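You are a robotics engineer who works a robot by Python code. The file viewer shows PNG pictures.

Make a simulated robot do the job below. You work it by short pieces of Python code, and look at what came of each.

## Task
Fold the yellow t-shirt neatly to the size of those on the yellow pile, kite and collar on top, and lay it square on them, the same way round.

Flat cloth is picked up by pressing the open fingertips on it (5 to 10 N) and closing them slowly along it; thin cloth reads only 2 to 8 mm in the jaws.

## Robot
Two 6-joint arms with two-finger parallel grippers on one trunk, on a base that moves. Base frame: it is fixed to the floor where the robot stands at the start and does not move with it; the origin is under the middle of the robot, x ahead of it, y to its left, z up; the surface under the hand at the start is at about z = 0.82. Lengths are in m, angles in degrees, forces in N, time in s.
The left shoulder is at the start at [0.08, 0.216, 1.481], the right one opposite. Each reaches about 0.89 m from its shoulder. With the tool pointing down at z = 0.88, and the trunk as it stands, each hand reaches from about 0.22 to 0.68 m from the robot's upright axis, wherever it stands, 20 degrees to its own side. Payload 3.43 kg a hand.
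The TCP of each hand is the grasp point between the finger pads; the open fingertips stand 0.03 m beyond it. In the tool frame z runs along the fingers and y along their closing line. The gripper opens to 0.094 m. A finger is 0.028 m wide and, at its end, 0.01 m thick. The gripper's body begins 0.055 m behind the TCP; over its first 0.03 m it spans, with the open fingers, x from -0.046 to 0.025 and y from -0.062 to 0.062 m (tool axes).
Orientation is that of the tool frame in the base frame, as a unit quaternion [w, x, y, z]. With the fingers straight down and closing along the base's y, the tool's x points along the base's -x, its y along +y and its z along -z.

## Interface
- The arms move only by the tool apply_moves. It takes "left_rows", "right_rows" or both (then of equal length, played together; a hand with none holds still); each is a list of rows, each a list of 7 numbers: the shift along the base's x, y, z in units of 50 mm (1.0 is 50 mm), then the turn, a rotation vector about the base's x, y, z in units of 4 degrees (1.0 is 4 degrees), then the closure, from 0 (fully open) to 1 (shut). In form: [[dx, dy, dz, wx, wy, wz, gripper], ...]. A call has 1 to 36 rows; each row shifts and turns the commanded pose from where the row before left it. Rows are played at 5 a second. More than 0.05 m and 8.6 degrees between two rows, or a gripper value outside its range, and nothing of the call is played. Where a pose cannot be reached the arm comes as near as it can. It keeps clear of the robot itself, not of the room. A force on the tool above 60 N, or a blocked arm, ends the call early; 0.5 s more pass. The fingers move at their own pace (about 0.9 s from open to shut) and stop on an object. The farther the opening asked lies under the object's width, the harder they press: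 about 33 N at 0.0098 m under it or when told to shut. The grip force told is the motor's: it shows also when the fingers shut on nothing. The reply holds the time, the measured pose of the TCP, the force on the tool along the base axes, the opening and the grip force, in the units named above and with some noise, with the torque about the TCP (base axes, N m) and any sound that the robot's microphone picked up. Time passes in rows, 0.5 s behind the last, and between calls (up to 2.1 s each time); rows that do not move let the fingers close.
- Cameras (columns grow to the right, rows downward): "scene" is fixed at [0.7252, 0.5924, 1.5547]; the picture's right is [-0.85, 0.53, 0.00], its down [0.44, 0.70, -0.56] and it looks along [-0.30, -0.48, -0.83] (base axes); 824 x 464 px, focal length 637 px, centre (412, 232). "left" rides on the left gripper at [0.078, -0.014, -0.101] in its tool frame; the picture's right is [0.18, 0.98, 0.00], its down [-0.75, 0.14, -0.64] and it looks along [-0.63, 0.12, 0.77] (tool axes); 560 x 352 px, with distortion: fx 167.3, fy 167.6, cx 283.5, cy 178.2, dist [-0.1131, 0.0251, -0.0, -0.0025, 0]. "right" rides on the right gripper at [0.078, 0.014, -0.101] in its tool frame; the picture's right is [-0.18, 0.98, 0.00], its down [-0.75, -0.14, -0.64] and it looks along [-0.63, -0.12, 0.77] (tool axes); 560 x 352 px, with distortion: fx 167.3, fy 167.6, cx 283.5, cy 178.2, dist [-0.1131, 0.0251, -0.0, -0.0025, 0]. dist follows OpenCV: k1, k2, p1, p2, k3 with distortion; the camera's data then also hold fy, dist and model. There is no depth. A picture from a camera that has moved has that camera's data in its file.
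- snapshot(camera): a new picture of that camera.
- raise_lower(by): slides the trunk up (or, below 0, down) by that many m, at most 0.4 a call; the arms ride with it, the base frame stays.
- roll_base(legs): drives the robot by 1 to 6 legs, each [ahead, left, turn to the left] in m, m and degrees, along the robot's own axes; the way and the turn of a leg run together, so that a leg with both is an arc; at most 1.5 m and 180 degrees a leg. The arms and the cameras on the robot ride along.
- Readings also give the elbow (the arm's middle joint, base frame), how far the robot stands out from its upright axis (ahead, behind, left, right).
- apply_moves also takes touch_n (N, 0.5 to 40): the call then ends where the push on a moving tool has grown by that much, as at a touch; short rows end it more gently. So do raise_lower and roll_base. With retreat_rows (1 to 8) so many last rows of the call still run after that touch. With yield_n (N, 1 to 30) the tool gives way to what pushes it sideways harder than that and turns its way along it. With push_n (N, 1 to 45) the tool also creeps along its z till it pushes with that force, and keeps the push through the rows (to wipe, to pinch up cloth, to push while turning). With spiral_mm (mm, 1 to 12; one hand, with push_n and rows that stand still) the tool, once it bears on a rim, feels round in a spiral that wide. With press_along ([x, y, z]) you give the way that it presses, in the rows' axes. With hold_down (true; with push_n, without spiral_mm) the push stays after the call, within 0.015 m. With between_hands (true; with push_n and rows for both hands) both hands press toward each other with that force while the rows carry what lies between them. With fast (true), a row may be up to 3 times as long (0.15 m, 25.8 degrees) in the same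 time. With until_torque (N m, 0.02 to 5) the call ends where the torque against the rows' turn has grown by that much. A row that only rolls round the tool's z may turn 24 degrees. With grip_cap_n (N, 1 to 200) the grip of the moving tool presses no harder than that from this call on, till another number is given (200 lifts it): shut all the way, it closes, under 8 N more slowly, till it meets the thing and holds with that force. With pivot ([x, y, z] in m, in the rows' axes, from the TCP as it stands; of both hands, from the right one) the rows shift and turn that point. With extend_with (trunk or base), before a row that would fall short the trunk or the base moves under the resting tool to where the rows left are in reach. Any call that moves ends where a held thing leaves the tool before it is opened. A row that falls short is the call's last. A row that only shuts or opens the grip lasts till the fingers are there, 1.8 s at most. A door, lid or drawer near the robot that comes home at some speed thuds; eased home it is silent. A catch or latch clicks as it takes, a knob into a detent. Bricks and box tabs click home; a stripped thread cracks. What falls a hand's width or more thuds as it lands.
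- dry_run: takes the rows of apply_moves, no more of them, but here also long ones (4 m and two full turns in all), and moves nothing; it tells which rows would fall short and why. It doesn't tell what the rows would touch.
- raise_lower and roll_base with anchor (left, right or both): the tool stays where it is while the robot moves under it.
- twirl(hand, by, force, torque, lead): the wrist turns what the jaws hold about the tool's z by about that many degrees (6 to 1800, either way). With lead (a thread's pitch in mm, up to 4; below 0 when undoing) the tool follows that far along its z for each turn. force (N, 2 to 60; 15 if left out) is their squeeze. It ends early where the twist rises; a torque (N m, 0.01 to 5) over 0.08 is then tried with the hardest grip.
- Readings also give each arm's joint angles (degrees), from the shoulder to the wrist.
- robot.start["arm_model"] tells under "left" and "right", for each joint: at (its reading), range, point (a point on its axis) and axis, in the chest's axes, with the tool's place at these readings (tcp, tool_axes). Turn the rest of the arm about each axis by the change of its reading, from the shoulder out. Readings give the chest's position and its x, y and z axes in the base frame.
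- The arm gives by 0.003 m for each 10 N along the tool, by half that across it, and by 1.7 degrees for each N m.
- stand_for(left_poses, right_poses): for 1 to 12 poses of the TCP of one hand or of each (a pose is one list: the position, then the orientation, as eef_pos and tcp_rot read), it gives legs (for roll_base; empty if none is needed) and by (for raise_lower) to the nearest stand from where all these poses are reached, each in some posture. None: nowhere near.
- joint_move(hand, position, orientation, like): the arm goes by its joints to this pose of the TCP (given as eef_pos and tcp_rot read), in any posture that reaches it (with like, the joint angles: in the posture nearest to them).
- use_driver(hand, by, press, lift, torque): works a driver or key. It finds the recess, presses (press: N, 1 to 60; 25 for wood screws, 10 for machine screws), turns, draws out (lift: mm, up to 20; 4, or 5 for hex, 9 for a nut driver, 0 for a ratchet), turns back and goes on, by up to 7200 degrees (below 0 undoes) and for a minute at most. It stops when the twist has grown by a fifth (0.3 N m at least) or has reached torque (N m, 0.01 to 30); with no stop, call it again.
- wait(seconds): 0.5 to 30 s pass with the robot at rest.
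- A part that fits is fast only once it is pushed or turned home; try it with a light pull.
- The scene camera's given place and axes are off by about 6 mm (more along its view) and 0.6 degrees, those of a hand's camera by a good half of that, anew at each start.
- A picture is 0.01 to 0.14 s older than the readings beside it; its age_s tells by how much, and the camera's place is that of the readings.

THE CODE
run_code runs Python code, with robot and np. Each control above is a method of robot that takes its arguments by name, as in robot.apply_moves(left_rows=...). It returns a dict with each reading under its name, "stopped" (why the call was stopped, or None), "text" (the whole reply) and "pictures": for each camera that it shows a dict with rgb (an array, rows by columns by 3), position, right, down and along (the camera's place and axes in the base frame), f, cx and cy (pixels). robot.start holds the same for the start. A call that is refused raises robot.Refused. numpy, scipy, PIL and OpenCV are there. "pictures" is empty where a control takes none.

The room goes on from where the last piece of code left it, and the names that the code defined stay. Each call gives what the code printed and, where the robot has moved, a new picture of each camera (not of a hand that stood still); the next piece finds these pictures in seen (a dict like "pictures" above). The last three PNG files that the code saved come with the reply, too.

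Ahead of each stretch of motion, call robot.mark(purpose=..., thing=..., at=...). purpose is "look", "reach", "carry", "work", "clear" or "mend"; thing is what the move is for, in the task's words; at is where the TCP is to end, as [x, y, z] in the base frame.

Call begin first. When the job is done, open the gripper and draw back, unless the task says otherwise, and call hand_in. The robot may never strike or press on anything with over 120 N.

Request:
begin()

```text
The code runs in /workdir/runs/start0.
time_s: 0.0
left_eef_pos: [0.427, 0.4871, 1.0319]
left_tcp_rot: [0.0, 0.0, 1.0, 0.0]
left_contact_force: [0.0, 0.0, 0.0]
left_torque: [0.0, 0.0, 0.0]
left_width: 0.0941
left_gripper_force: 0.1
left_joint angles: [38.0, 15.9, 0.0, 98.0, 0.0, -114.0, -38.0]
left_elbow: [0.186, 0.299, 1.142]
right_eef_pos: [0.5613, 0.0578, 1.1037]
right_tcp_rot: [-0.001, 0.001, 1.0, 0.0]
right_contact_force: [0.0, 0.0, 0.0]
right_torque: [0.0, 0.0, 0.0]
right_width: 0.0941
right_gripper_force: 0.2
right_joint angles: [-29.6, 37.1, 0.0, 76.8, 0.1, -114.0, 29.7]
right_elbow: [0.296, -0.093, 1.214]
trunk travel left (down, up): [-0.812, 0.028]
robot x, y, heading: [0.0022, -0.0035, 0.1]
stands out: [0.61, 0.33, 0.55, 0.31]
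chest position: [0.0004, 0.0002, 1.4803]
chest axes: [[1.0, 0.0, -0.0002], [0.0, 1.0, -0.0001], [0.0002, 0.0001, 1.0]]
at 0 s; pictures: scene, right, left
```

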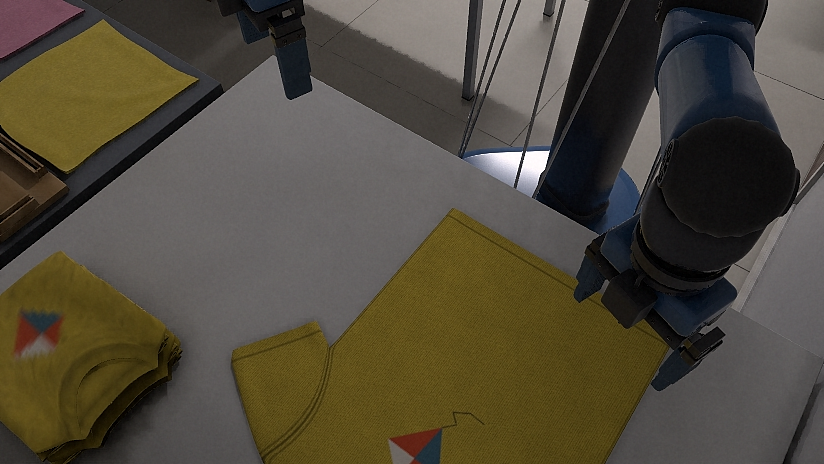

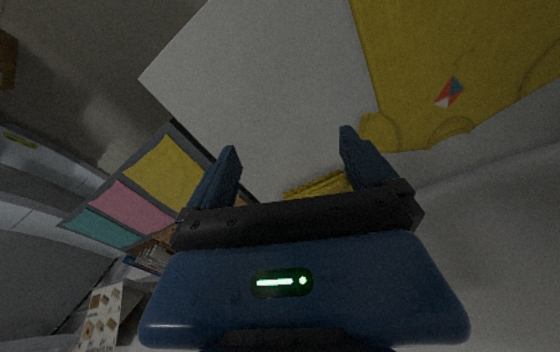

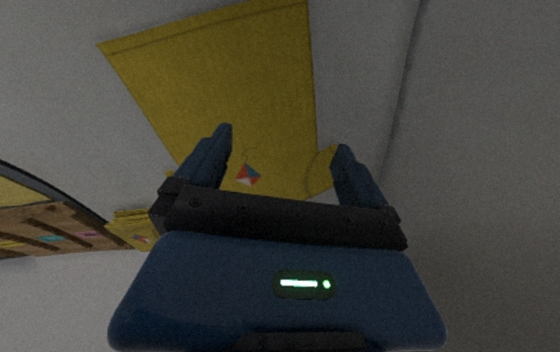

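```python
import numpy as np, cv2
from PIL import Image
S=robot.start
print(S.keys())
for k,v in S['pictures'].items():
    print(k,{a:(b if a!='rgb' else b.shape) for a,b in v.items()})
print(S['arm_model'])
def up(p,name,s=2,g=0.7):
    im=(255*(p['rgb']/255.)**g).astype(np.uint8)
    Image.fromarray(cv2.resize(im,None,fx=s,fy=s,interpolation=cv2.INTER_CUBIC)).save(name)
up(S['pictures']['scene'],'s.png',2)
up(S['pictures']['right'],'r.png',3)
up(S['pictures']['left'],'l.png',3)
```

```text
dict_keys(['stopped', 'text', 'time_s', 'left_eef_pos', 'left_tcp_rot', 'left_contact_force', 'left_torque', 'left_width', 'left_gripper_force', 'left_joint angles', 'left_elbow', 'right_eef_pos', 'right_tcp_rot', 'right_contact_force', 'right_torque', 'right_width', 'right_gripper_force', 'right_joint angles', 'right_elbow', 'trunk travel left (down, up)', 'robot x, y, heading', 'stands out', 'chest position', 'chest axes', 'pictures', 'arm_model'])
scene {'position': array([0.7252, 0.5924, 1.5547]), 'right': array([-0.8456,  0.5338,  0.    ]), 'down': array([ 0.4412,  0.6989, -0.5629]), 'along': array([-0.3005, -0.476 , -0.8265]), 'f': 637.4, 'cx': 412.0, 'cy': 232.0, 'age_s': 0.079, 'rgb': (464, 824, 3)}
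right {'position': array([0.4844, 0.0719, 1.2049]), 'right': array([ 1.853e-01,  9.827e-01, -1.000e-04]), 'down': array([ 0.755 , -0.1423,  0.64  ]), 'along': array([ 0.6289, -0.1187, -0.7683]), 'f': 167.3, 'cx': 283.5, 'cy': 178.2, 'fy': 167.6, 'dist': array([-0.1131,  0.0251, -0.    , -0.0025,  0.    ]), 'model': 'radial', 'age_s': 0.045, 'rgb': (352, 560, 3)}
left {'position': array([0.3491, 0.4727, 1.1328]), 'right': array([-1.838e-01,  9.830e-01, -1.000e-04]), 'down': array([0.7546, 0.1412, 0.6408]), 'along': array([ 0.6299,  0.1178, -0.7677]), 'f': 167.3, 'cx': 283.5, 'cy': 178.2, 'fy': 167.6, 'dist': array([-0.1131,  0.0251, -0.    , -0.0025,  0.    ]), 'model': 'radial', 'age_s': 0.027, 'rgb': (352, 560, 3)}
{'left': {'at': [38.03, 15.94, 0.0, 98.0, -0.04, -113.95, -38.04], 'range': [[-107.0, 107.0], [-66.0, 124.0], [0.0, 0.0], [2.0, 147.0], [-164.0, 164.0], [-115.0, 115.0], [-172.0, 172.0]], 'point': [[0.0796, 0.2154, 0.1021], [0.0796, 0.2154, 0.0003], [0.1032, 0.2339, -0.1043], [0.1862, 0.2987, -0.3381], [0.2711, 0.3652, -0.3306], [0.4266, 0.4868, -0.2429], [0.4266, 0.4868, -0.3129]], 'axis': [[-0.0002, -0.0001, 1.0], [0.616, -0.7877, 0.0001], [0.0, 0.0, 0.0], [0.616, -0.7877, 0.0001], [-0.7198, -0.563, -0.406], [0.6163, -0.7875, -0.0006], [0.0003, -0.0005, 1.0]], 'slides': [False, False, False, False, False, False, False], 'tcp': [0.4265, 0.4869, -0.4479], 'tool_axes': [[-1.0, 0.0, 0.0003], [0.0, 1.0, 0.0005], [-0.0003, 0.0005, -1.0]]}, 'right': {'at': [-29.57, 37.12, 0.0, 76.84, 0.11, -114.02, 29.67], 'range': [[-107.0, 107.0], [-66.0, 124.0], [0.0, 0.0], [2.0, 147.0], [-164.0, 164.0], [-115.0, 115.0], [-172.0, 172.0]], 'point': [[0.0796, -0.2158, 0.1021], [0.0796, -0.2158, 0.0002], [0.1367, -0.1834, -0.0865], [0.2956, -0.0933, -0.2664], [0.3895, -0.04, -0.2589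], [0.5611, 0.0573, -0.1711], [0.561, 0.0574, -0.2411]], 'axis': [[0.0002, 0.0001, -1.0], [0.4935, -0.8698, 0.0], [0.0, 0.0, 0.0], [0.4935, -0.8698, 0.0], [0.7947, 0.4509, 0.4064], [0.4941, -0.8694, -0.0017], [-0.0014, 0.0011, -1.0]], 'slides': [False, False, False, False, False, False, False], 'tcp': [0.5608, 0.0575, -0.3761], 'tool_axes': [[-1.0, 0.001, 0.0014], [0.001, 1.0, 0.0011], [-0.0014, 0.0011, -1.0]]}}
at 0 s; pictures: s.png, r.png, l.png
```

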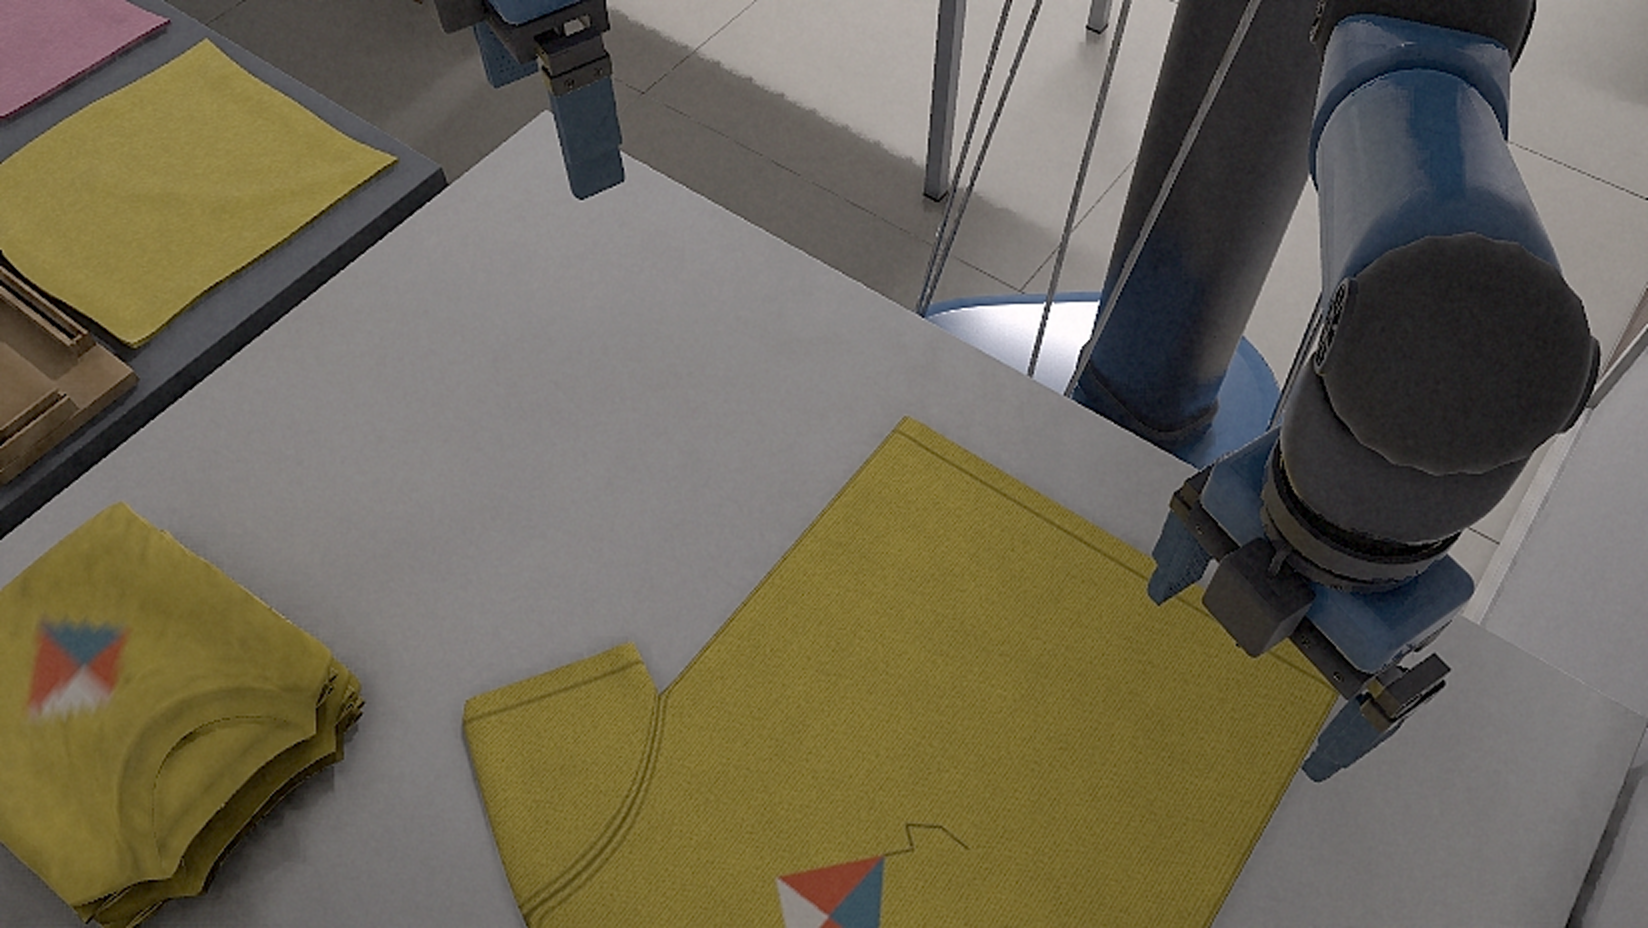

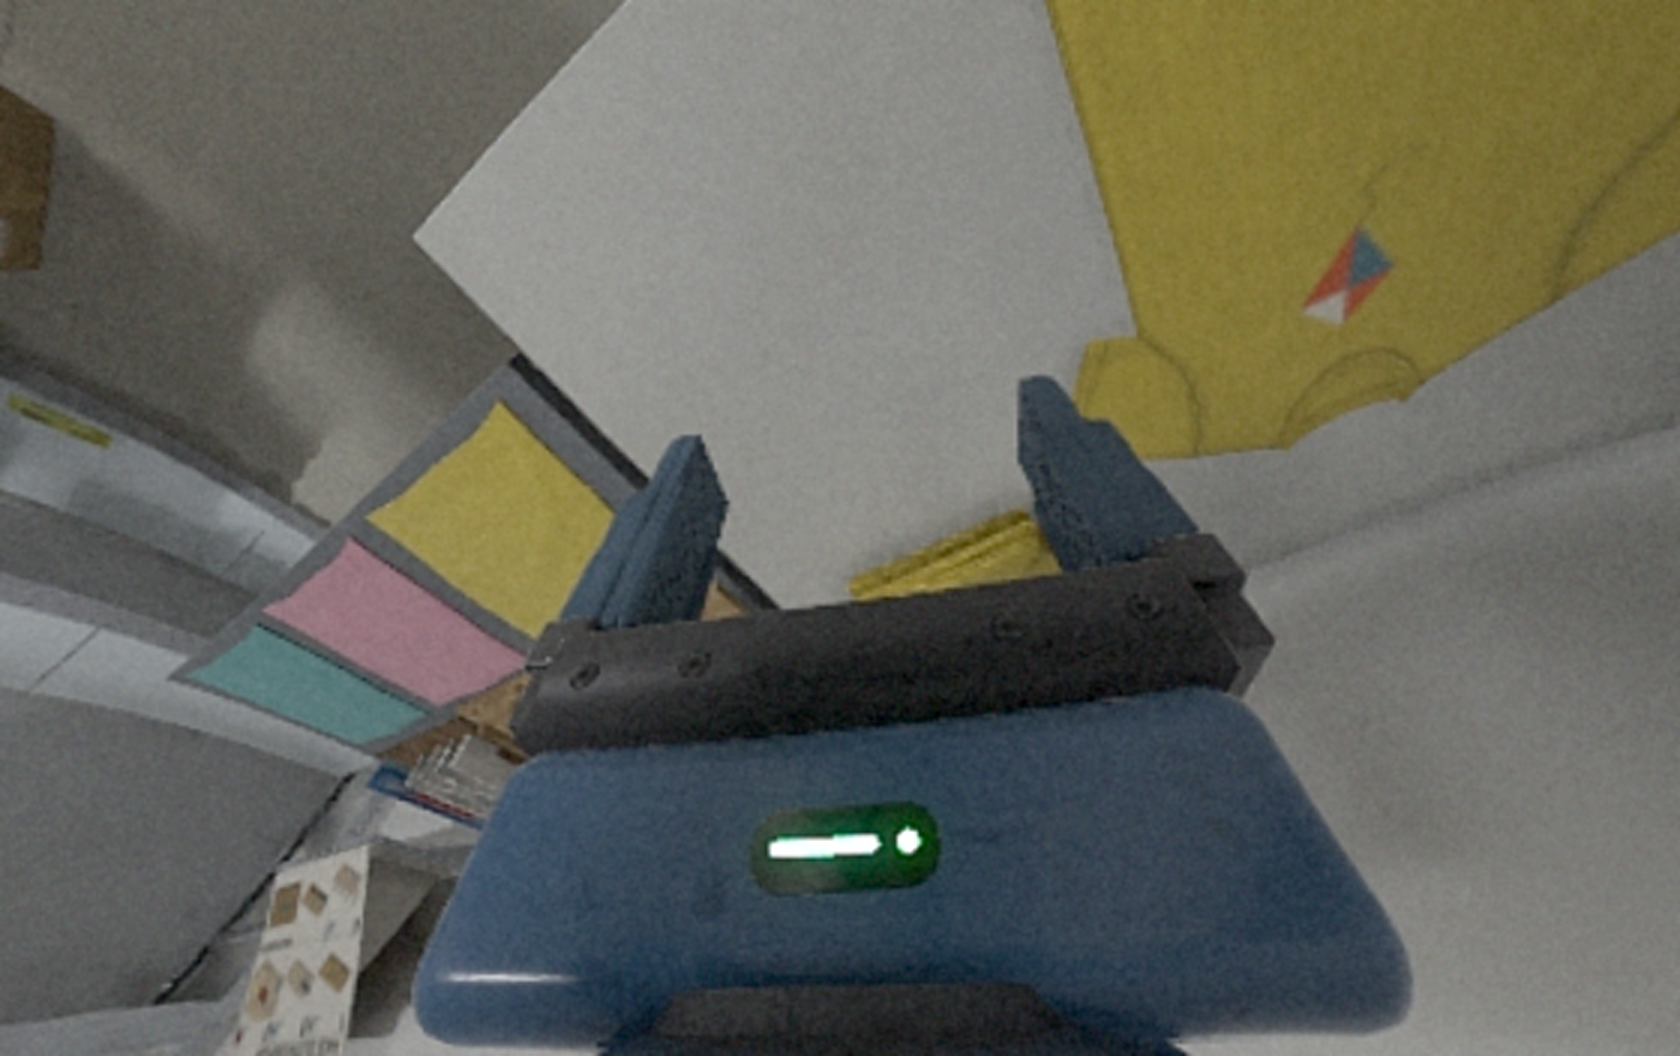

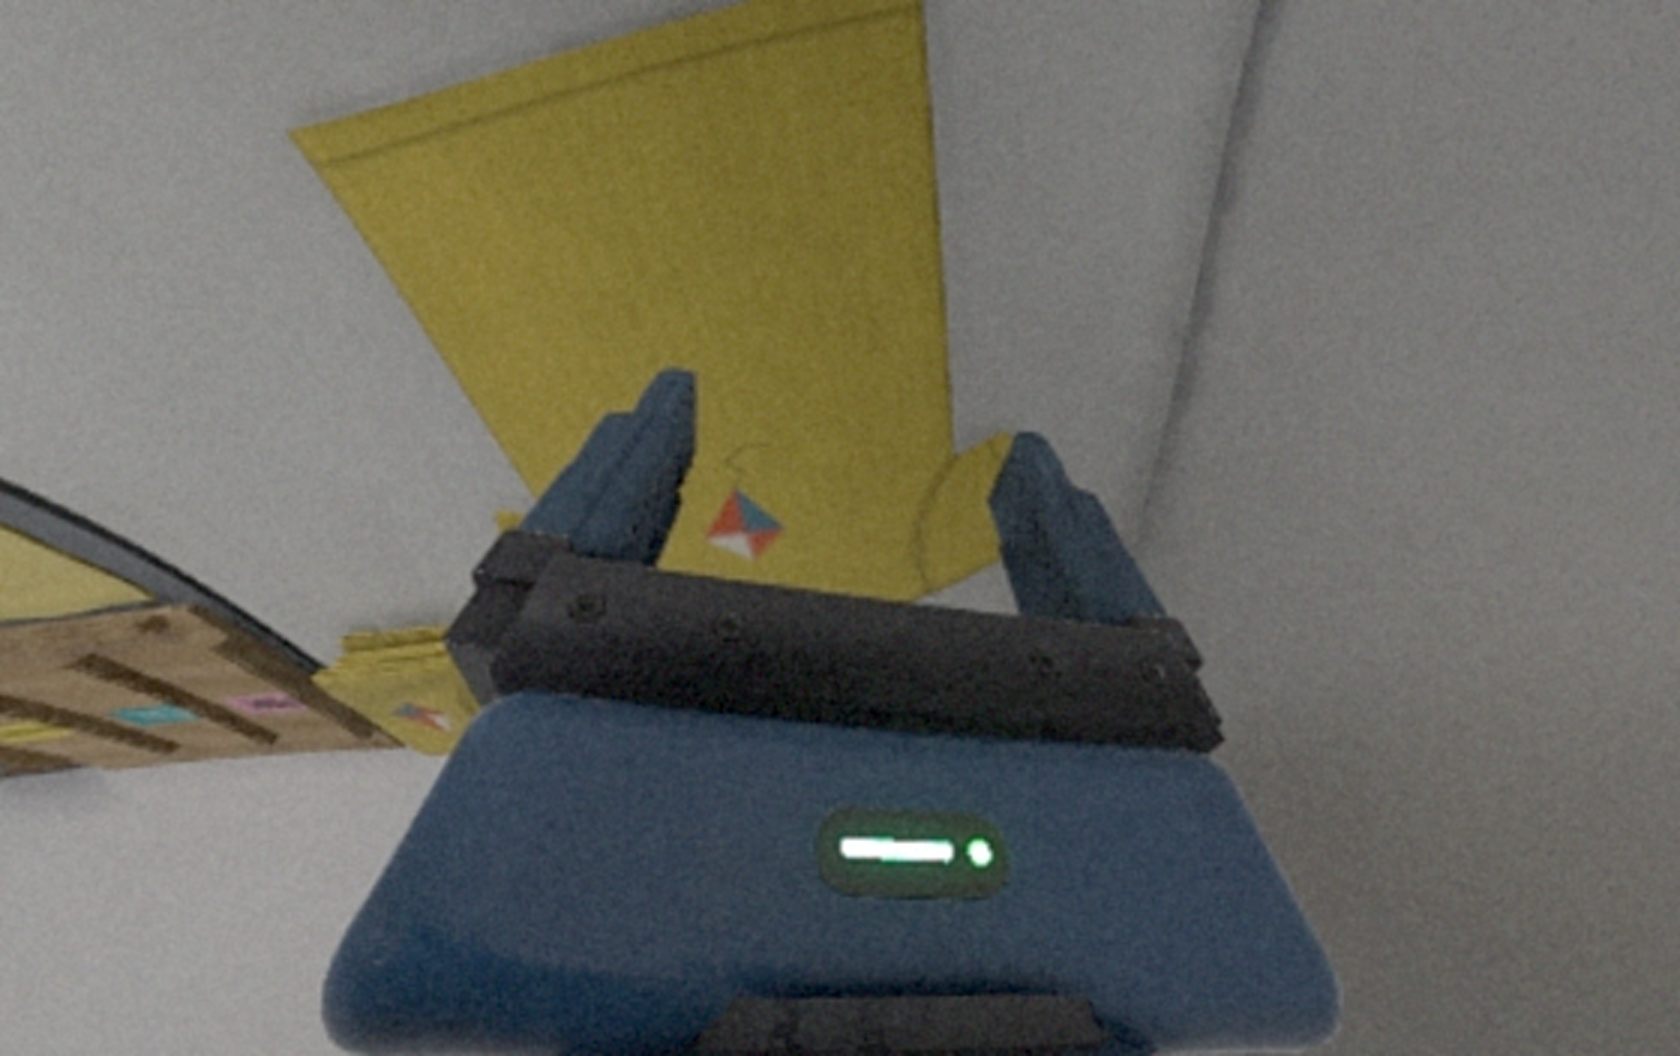

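```python
def proj(p,P):
    P=np.asarray(P,float)
    d=P-p['position']
    z=d@p['along']; x=(d@p['right'])/z; y=(d@p['down'])/z
    ok=z>0.01
    if 'dist' in p:
        k1,k2,p1,p2,k3=p['dist']; r2=x*x+y*y
        ok=ok&(r2<5.5)
        c=1+k1*r2+k2*r2*r2+k3*r2**3
        x,y=x*c+2*p1*x*y+p2*(r2+2*x*x), y*c+p1*(r2+2*y*y)+2*p2*x*y
    u=p['cx']+p['f']*x; v=p['cy']+p.get('fy',p['f'])*y
    return np.where(ok,u,-1e4),np.where(ok,v,-1e4)
def ray(p,u,v):
    x=(u-p['cx'])/p['f']; y=(v-p['cy'])/p.get('fy',p['f'])
    if 'dist' in p:
        K=np.array([[p['f'],0,p['cx']],[0,p['fy'],p['cy']],[0,0,1]])
        x,y=cv2.undistortPointsIter(np.array([[[u,v]]],float),K,np.array(p['dist']),None,None,(3,100,1e-9))[0,0]
    d=p['along']+x*p['right']+y*p['down']
    return d/np.linalg.norm(d)
def onz(p,u,v,z=0.82):
    d=ray(p,u,v); return p['position']+d*(z-p['position'][2])/d[2]
def ortho(p,name=None,z=0.82,xr=(0.1,1.15),yr=(-0.45,0.85),res=0.001,g=0.7,grid=0.1):
    # picture up = +x, picture left=+y
    xs=np.arange(xr[1],xr[0],-res); ys=np.arange(yr[1],yr[0],-res)
    X,Y=np.meshgrid(xs,ys,indexing='ij')
    u,v=proj(p,np.stack([X,Y,np.full_like(X,z)],-1))
    im=cv2.remap(p['rgb'],u.astype(np.float32),v.astype(np.float32),cv2.INTER_CUBIC)
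    im=(255*(im/255.)**g).astype(np.uint8)
    if grid:
        ov=im.copy()
        for x in np.arange(np.ceil(xr[0]/grid)*grid,xr[1],grid):
            r=int(round((xr[1]-x)/res)); cv2.line(ov,(0,r),(im.shape[1],r),(0,255,255),1); cv2.putText(im,'%.2f'%x,(2,r-2),0,0.45,(255,60,60),1);cv2.putText(ov,'%.2f'%x,(2,r-2),0,0.45,(255,60,60),1)
        for y in np.arange(np.ceil(yr[0]/grid)*grid,yr[1],grid):
            c=int(round((yr[1]-y)/res)); cv2.line(ov,(c,0),(c,im.shape[0]),(0,255,255),1); cv2.putText(im,'%.2f'%y,(c+2,12),0,0.45,(255,60,60),1);cv2.putText(ov,'%.2f'%y,(c+2,12),0,0.45,(255,60,60),1)
        im=cv2.addWeighted(im,0.7,ov,0.3,0)
    if name: Image.fromarray(im).save(name)
    return im
P0=S['pictures']
for k in P0: ortho(P0[k],k+'_o.png')
```

```text
at 0 s; pictures: scene_o.png, right_o.png, left_o.png
```

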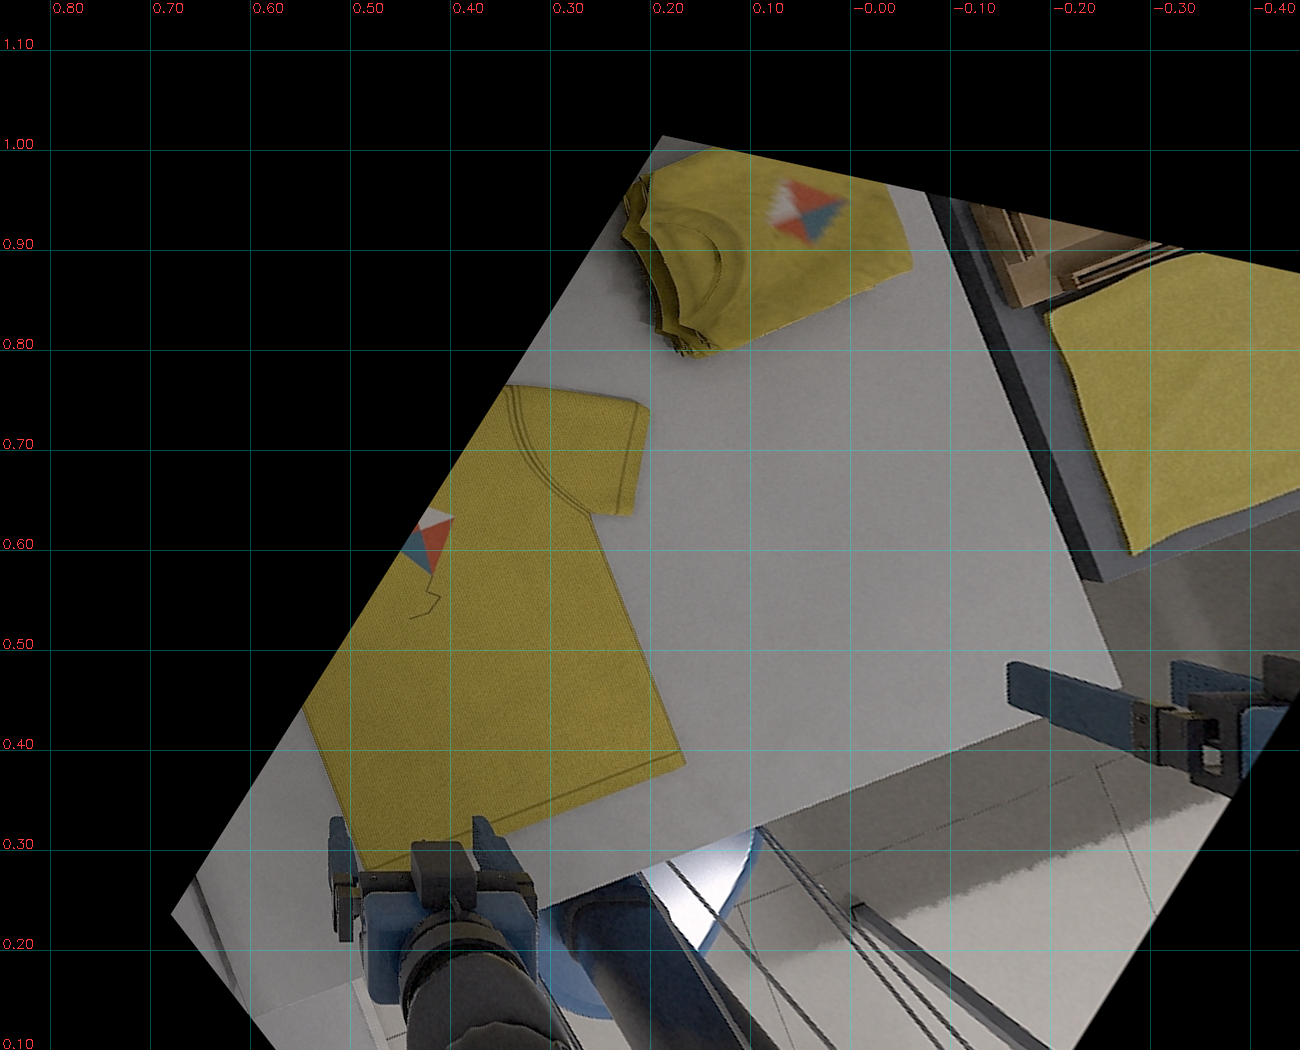

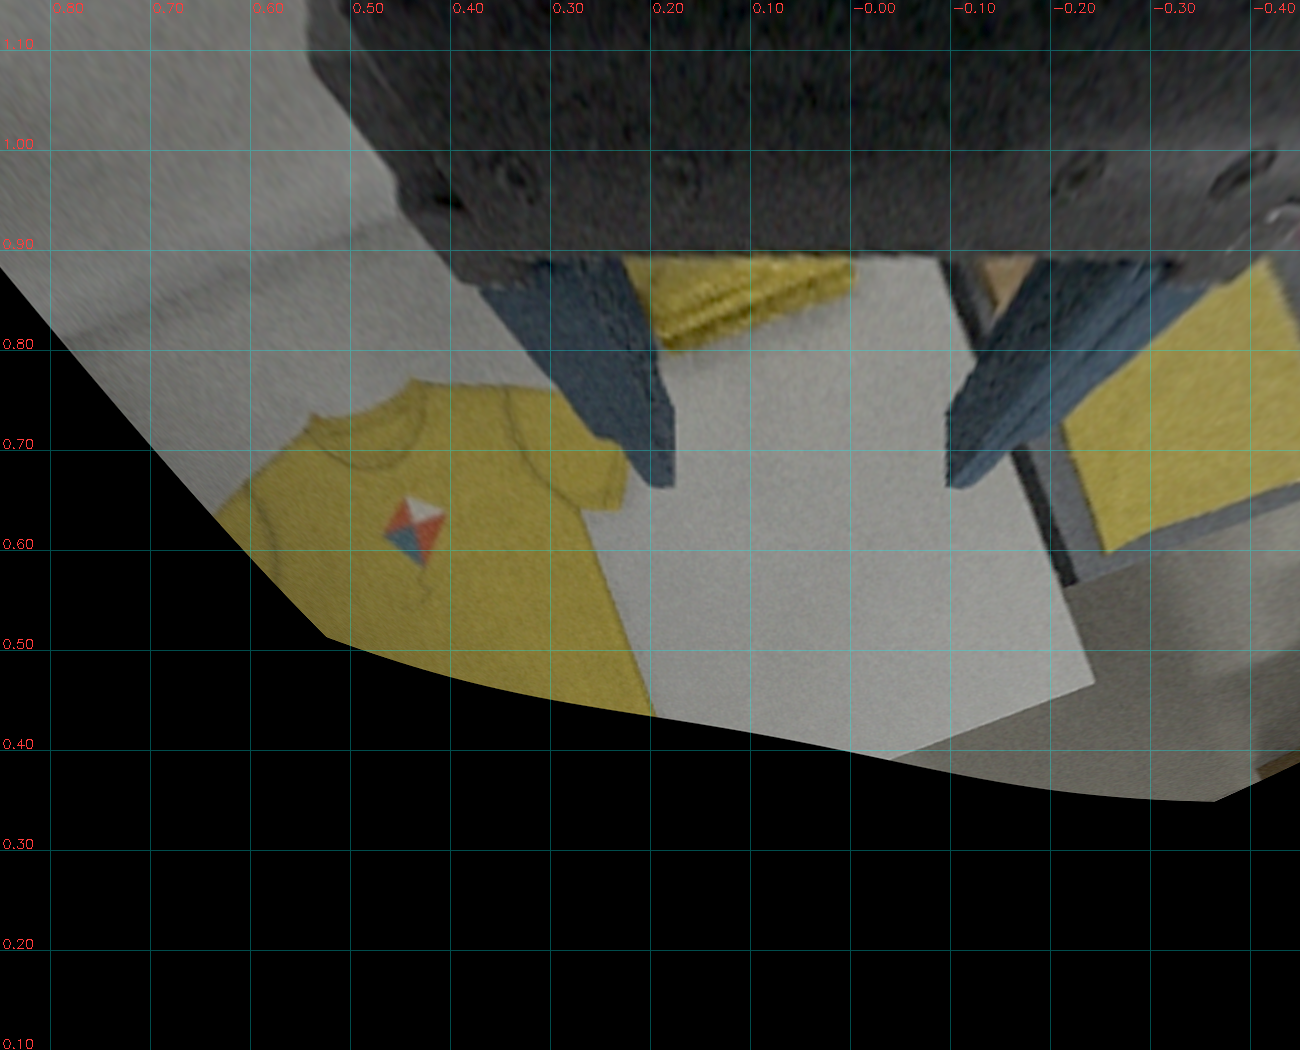

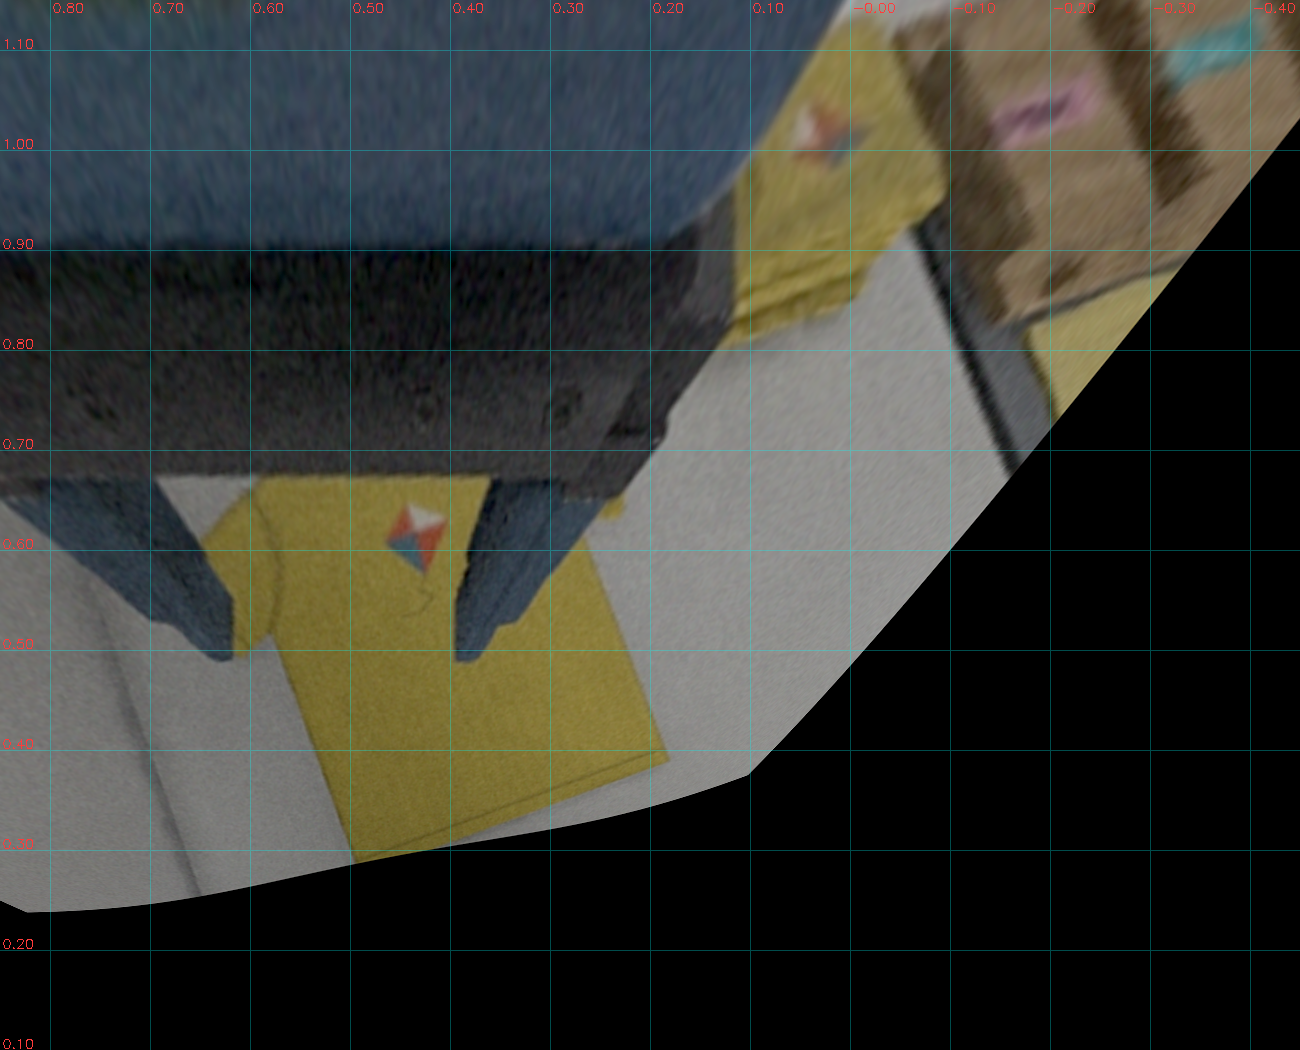

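```python
def stack(cam,n=6):
    ims=[];p=None
    for i in range(n):
        r=robot.snapshot(camera=cam); p=r['pictures'][cam]; ims.append(p['rgb'].astype(float))
    p=dict(p); p['rgb']=np.mean(ims,0).round().astype(np.uint8); return p
P0={k:stack(k) for k in ['scene','left','right']}
def crop(p,name,u0,v0,u1,v1,s=6,g=0.6,tick=10):
    im=(255*(p['rgb'][v0:v1,u0:u1]/255.)**g).astype(np.uint8)
    im=cv2.resize(im,None,fx=s,fy=s,interpolation=cv2.INTER_CUBIC)
    for u in range((u0//tick+1)*tick,u1,tick):
        c=int((u-u0+0.5)*s); cv2.line(im,(c,0),(c,8),(255,0,0),1)
        if u%(2*tick)==0: cv2.putText(im,str(u),(c-12,22),0,0.45,(255,0,0),1)
    for v in range((v0//tick+1)*tick,v1,tick):
        c=int((v-v0+0.5)*s); cv2.line(im,(0,c),(8,c),(255,0,0),1)
        if v%(2*tick)==0: cv2.putText(im,str(v),(10,c+4),0,0.45,(255,0,0),1)
    Image.fromarray(im).save(name)
crop(P0['scene'],'a.png',0,240,260,464,5)
crop(P0['left'],'b.png',90,140,350,270,6)
crop(P0['scene'],'c.png',430,0,824,300,4)
for z in [0,0.1,0.2,0.3,0.5,0.8,1.0]: print(z,proj(P0['scene'],[0,0,z]))
```

```text
0 (array(518.0649809), array(282.40807087))
0.1 (array(523.21490202), array(263.77762329))
0.2 (array(528.89044713), array(243.24566892))
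0.3 (array(535.17641498), array(220.5054382))
0.5 (array(550.02100918), array(166.80336638))
0.8 (array(580.47699289), array(56.62525023))
1.0 (array(609.53613007), array(-48.49960871))
at 0 s; pictures: a.png, b.png, c.png
```

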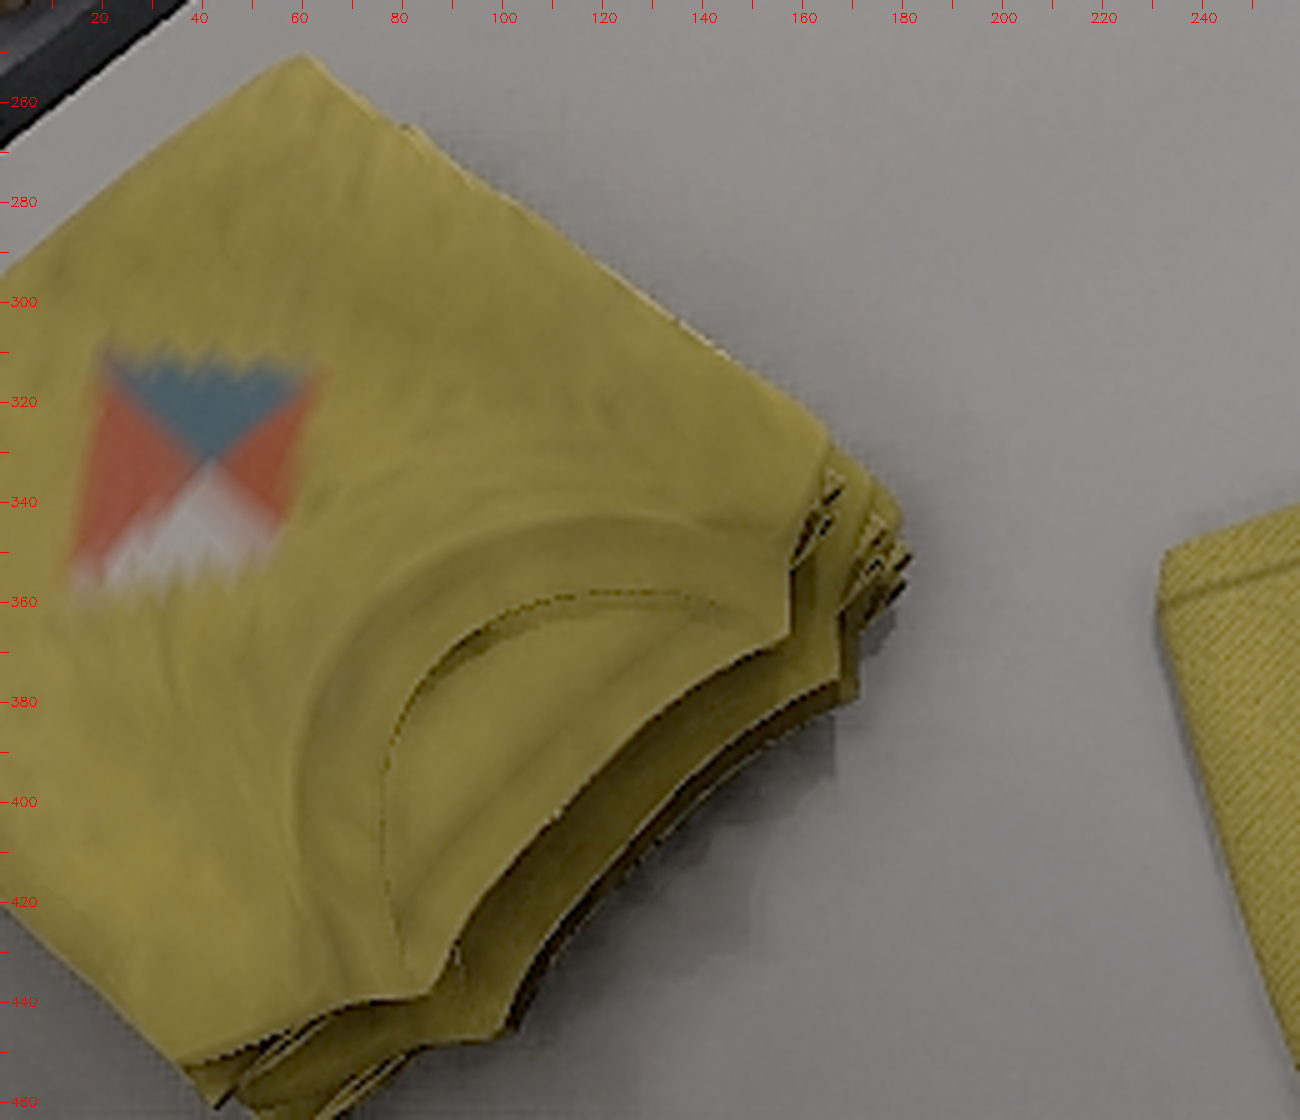

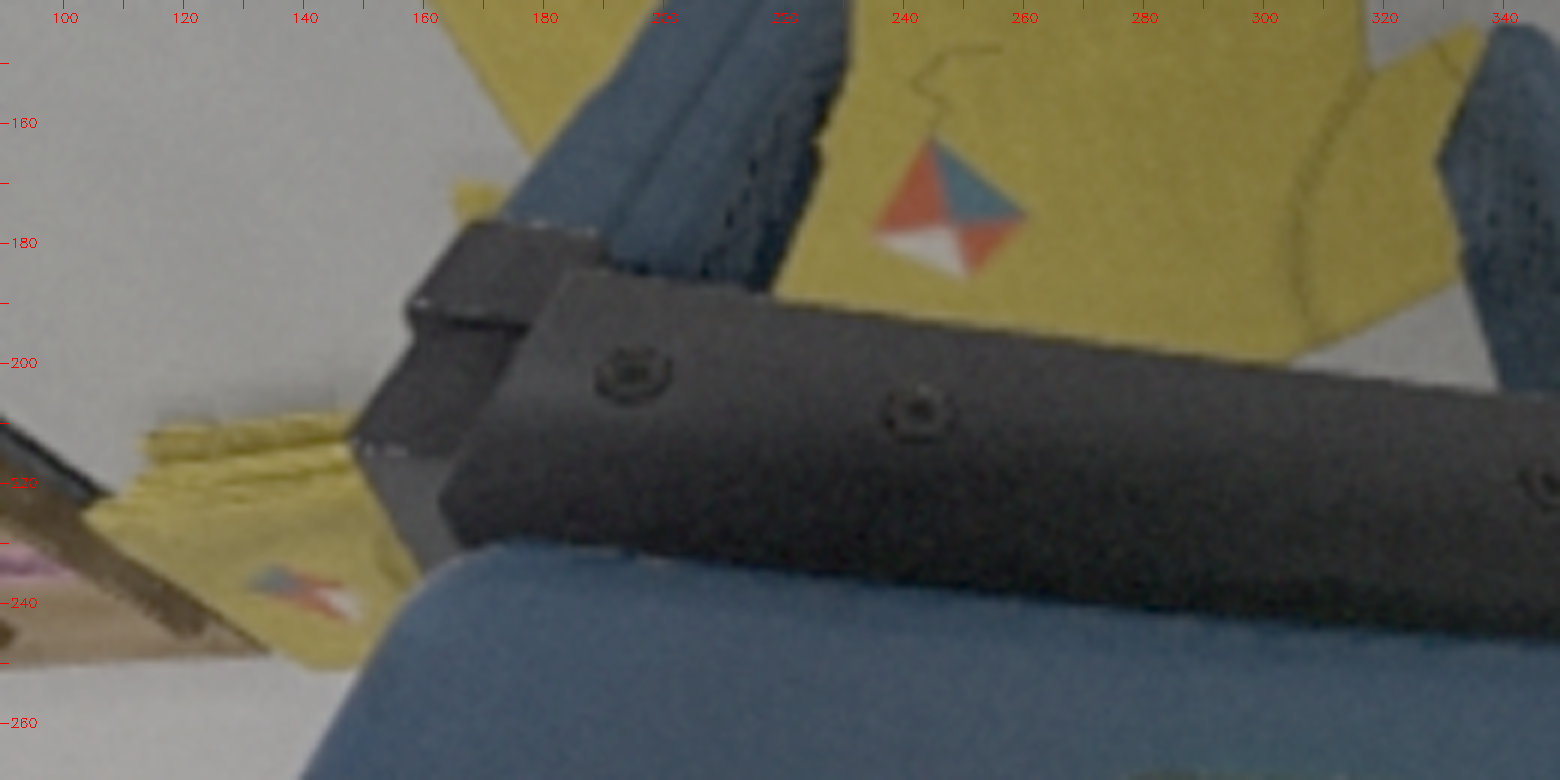

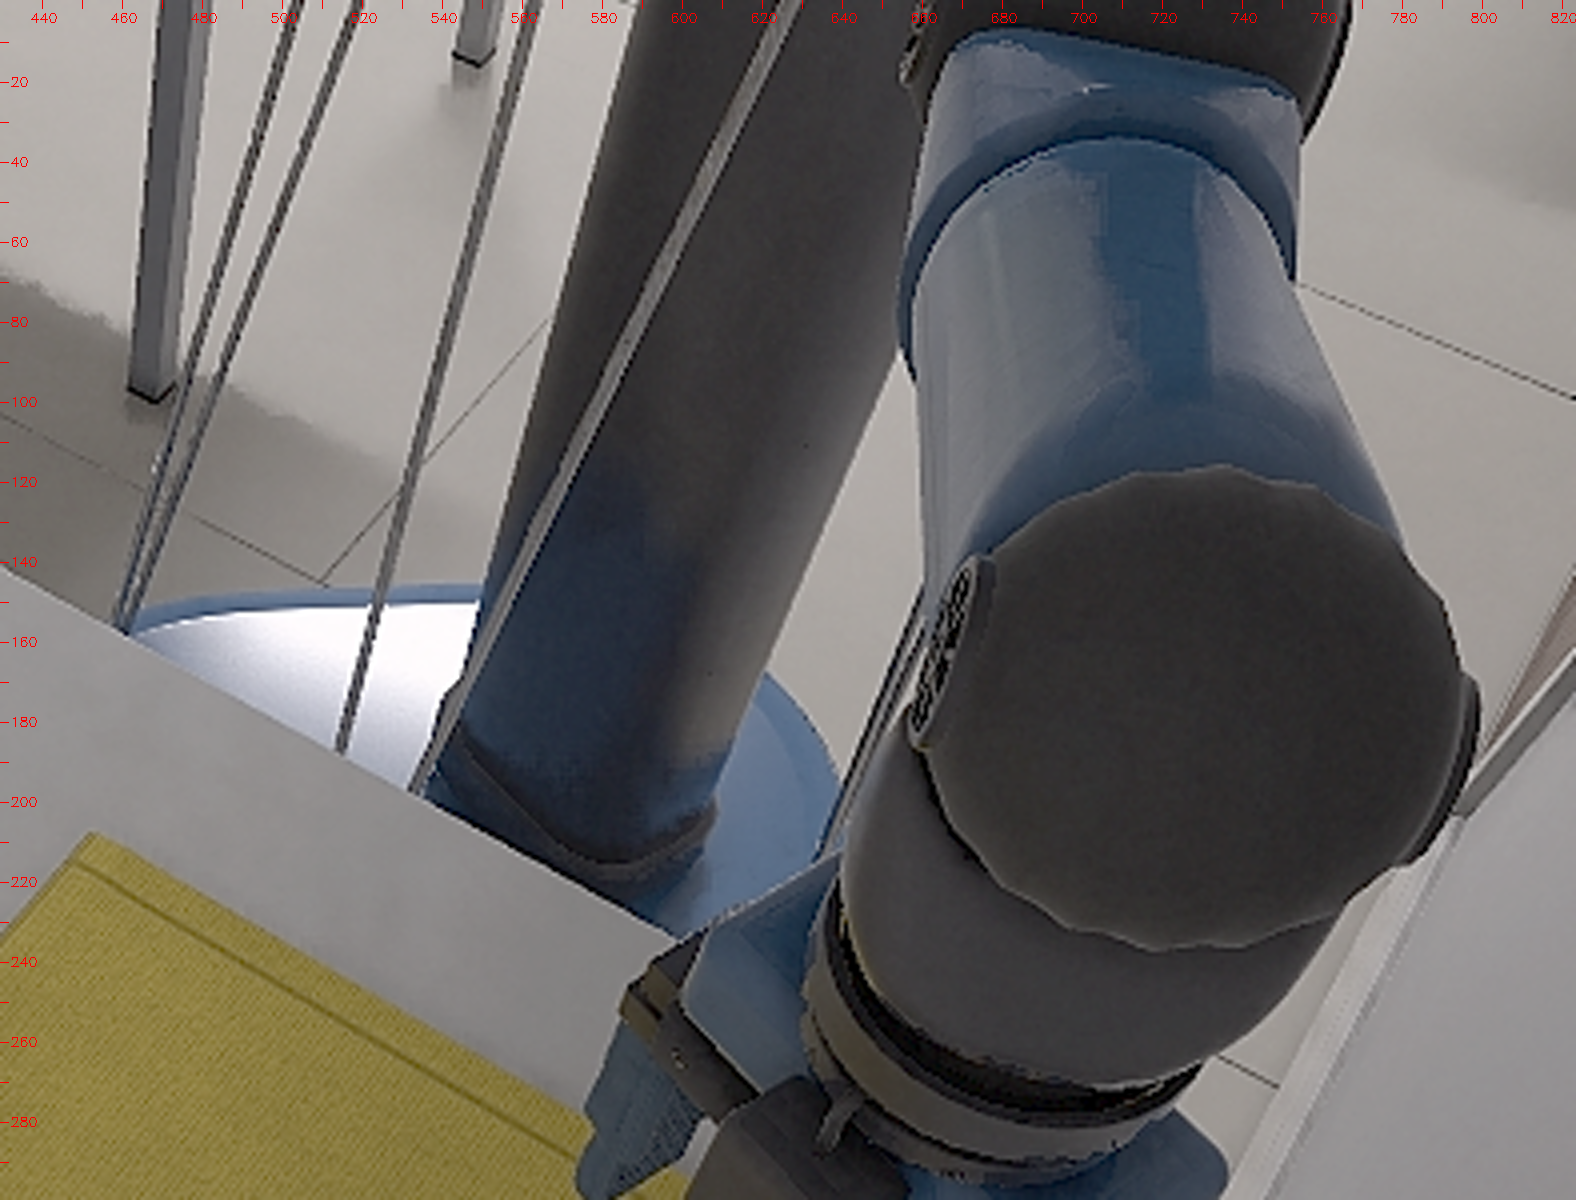

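```python
def tri(*obs):
    A=np.zeros((3,3));b=np.zeros(3)
    for p,u,v in obs:
        d=ray(p,u,v);M=np.eye(3)-np.outer(d,d);A+=M;b+=M@p['position']
    X=np.linalg.solve(A,b)
    return X.round(4),[round(float(np.linalg.norm(np.cross(X-p['position'],ray(p,u,v)))),4) for p,u,v in obs]
s,l,r=P0['scene'],P0['left'],P0['right']
print('pile kite',tri((s,41.5,332),(l,141,238)))
print('pile corner',tri((s,60,250.5),(l,103.5,225.5)))
print('shirt kite',tri((s,413.5,458.5),(l,247.3,176.7),(r,449.3,95)))
print('hem corner R',tri((s,452.5,207.5),(l,96,43.3)))
print('sleeve low R',tri((s,317,320.5),(l,165,170),(r,361.7,113.5)))
print('table corner',tri((s,273,55),(r,137.7,78.7)))
print('armpit',tri((s,331,346),(r,379,112)))
crop(r,'a.png',330,0,560,180,7)
crop(l,'b.png',80,0,360,160,6)
crop(s,'c.png',200,190,520,464,4)
```

```text
pile kite (array([0.9226, 0.0831, 0.8622]), [0.0025, 0.0025])
pile corner (array([ 0.8732, -0.0208,  0.8623]), [0.0027, 0.0027])
shirt kite (array([0.6207, 0.4329, 0.822 ]), [0.0021, 0.004, 0.0036])
hem corner R (array([0.3876, 0.1671, 0.8127]), [0.0068, 0.0068])
sleeve low R (array([0.6352, 0.2266, 0.8233]), [0.0045, 0.0048, 0.0033])
table corner (array([ 0.4739, -0.2184,  0.8577]), [0.0063, 0.0063])
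armpit (array([0.6368, 0.2655, 0.8319]), [0.0007, 0.0007])
at 0 s; pictures: a.png, b.png, c.png
```

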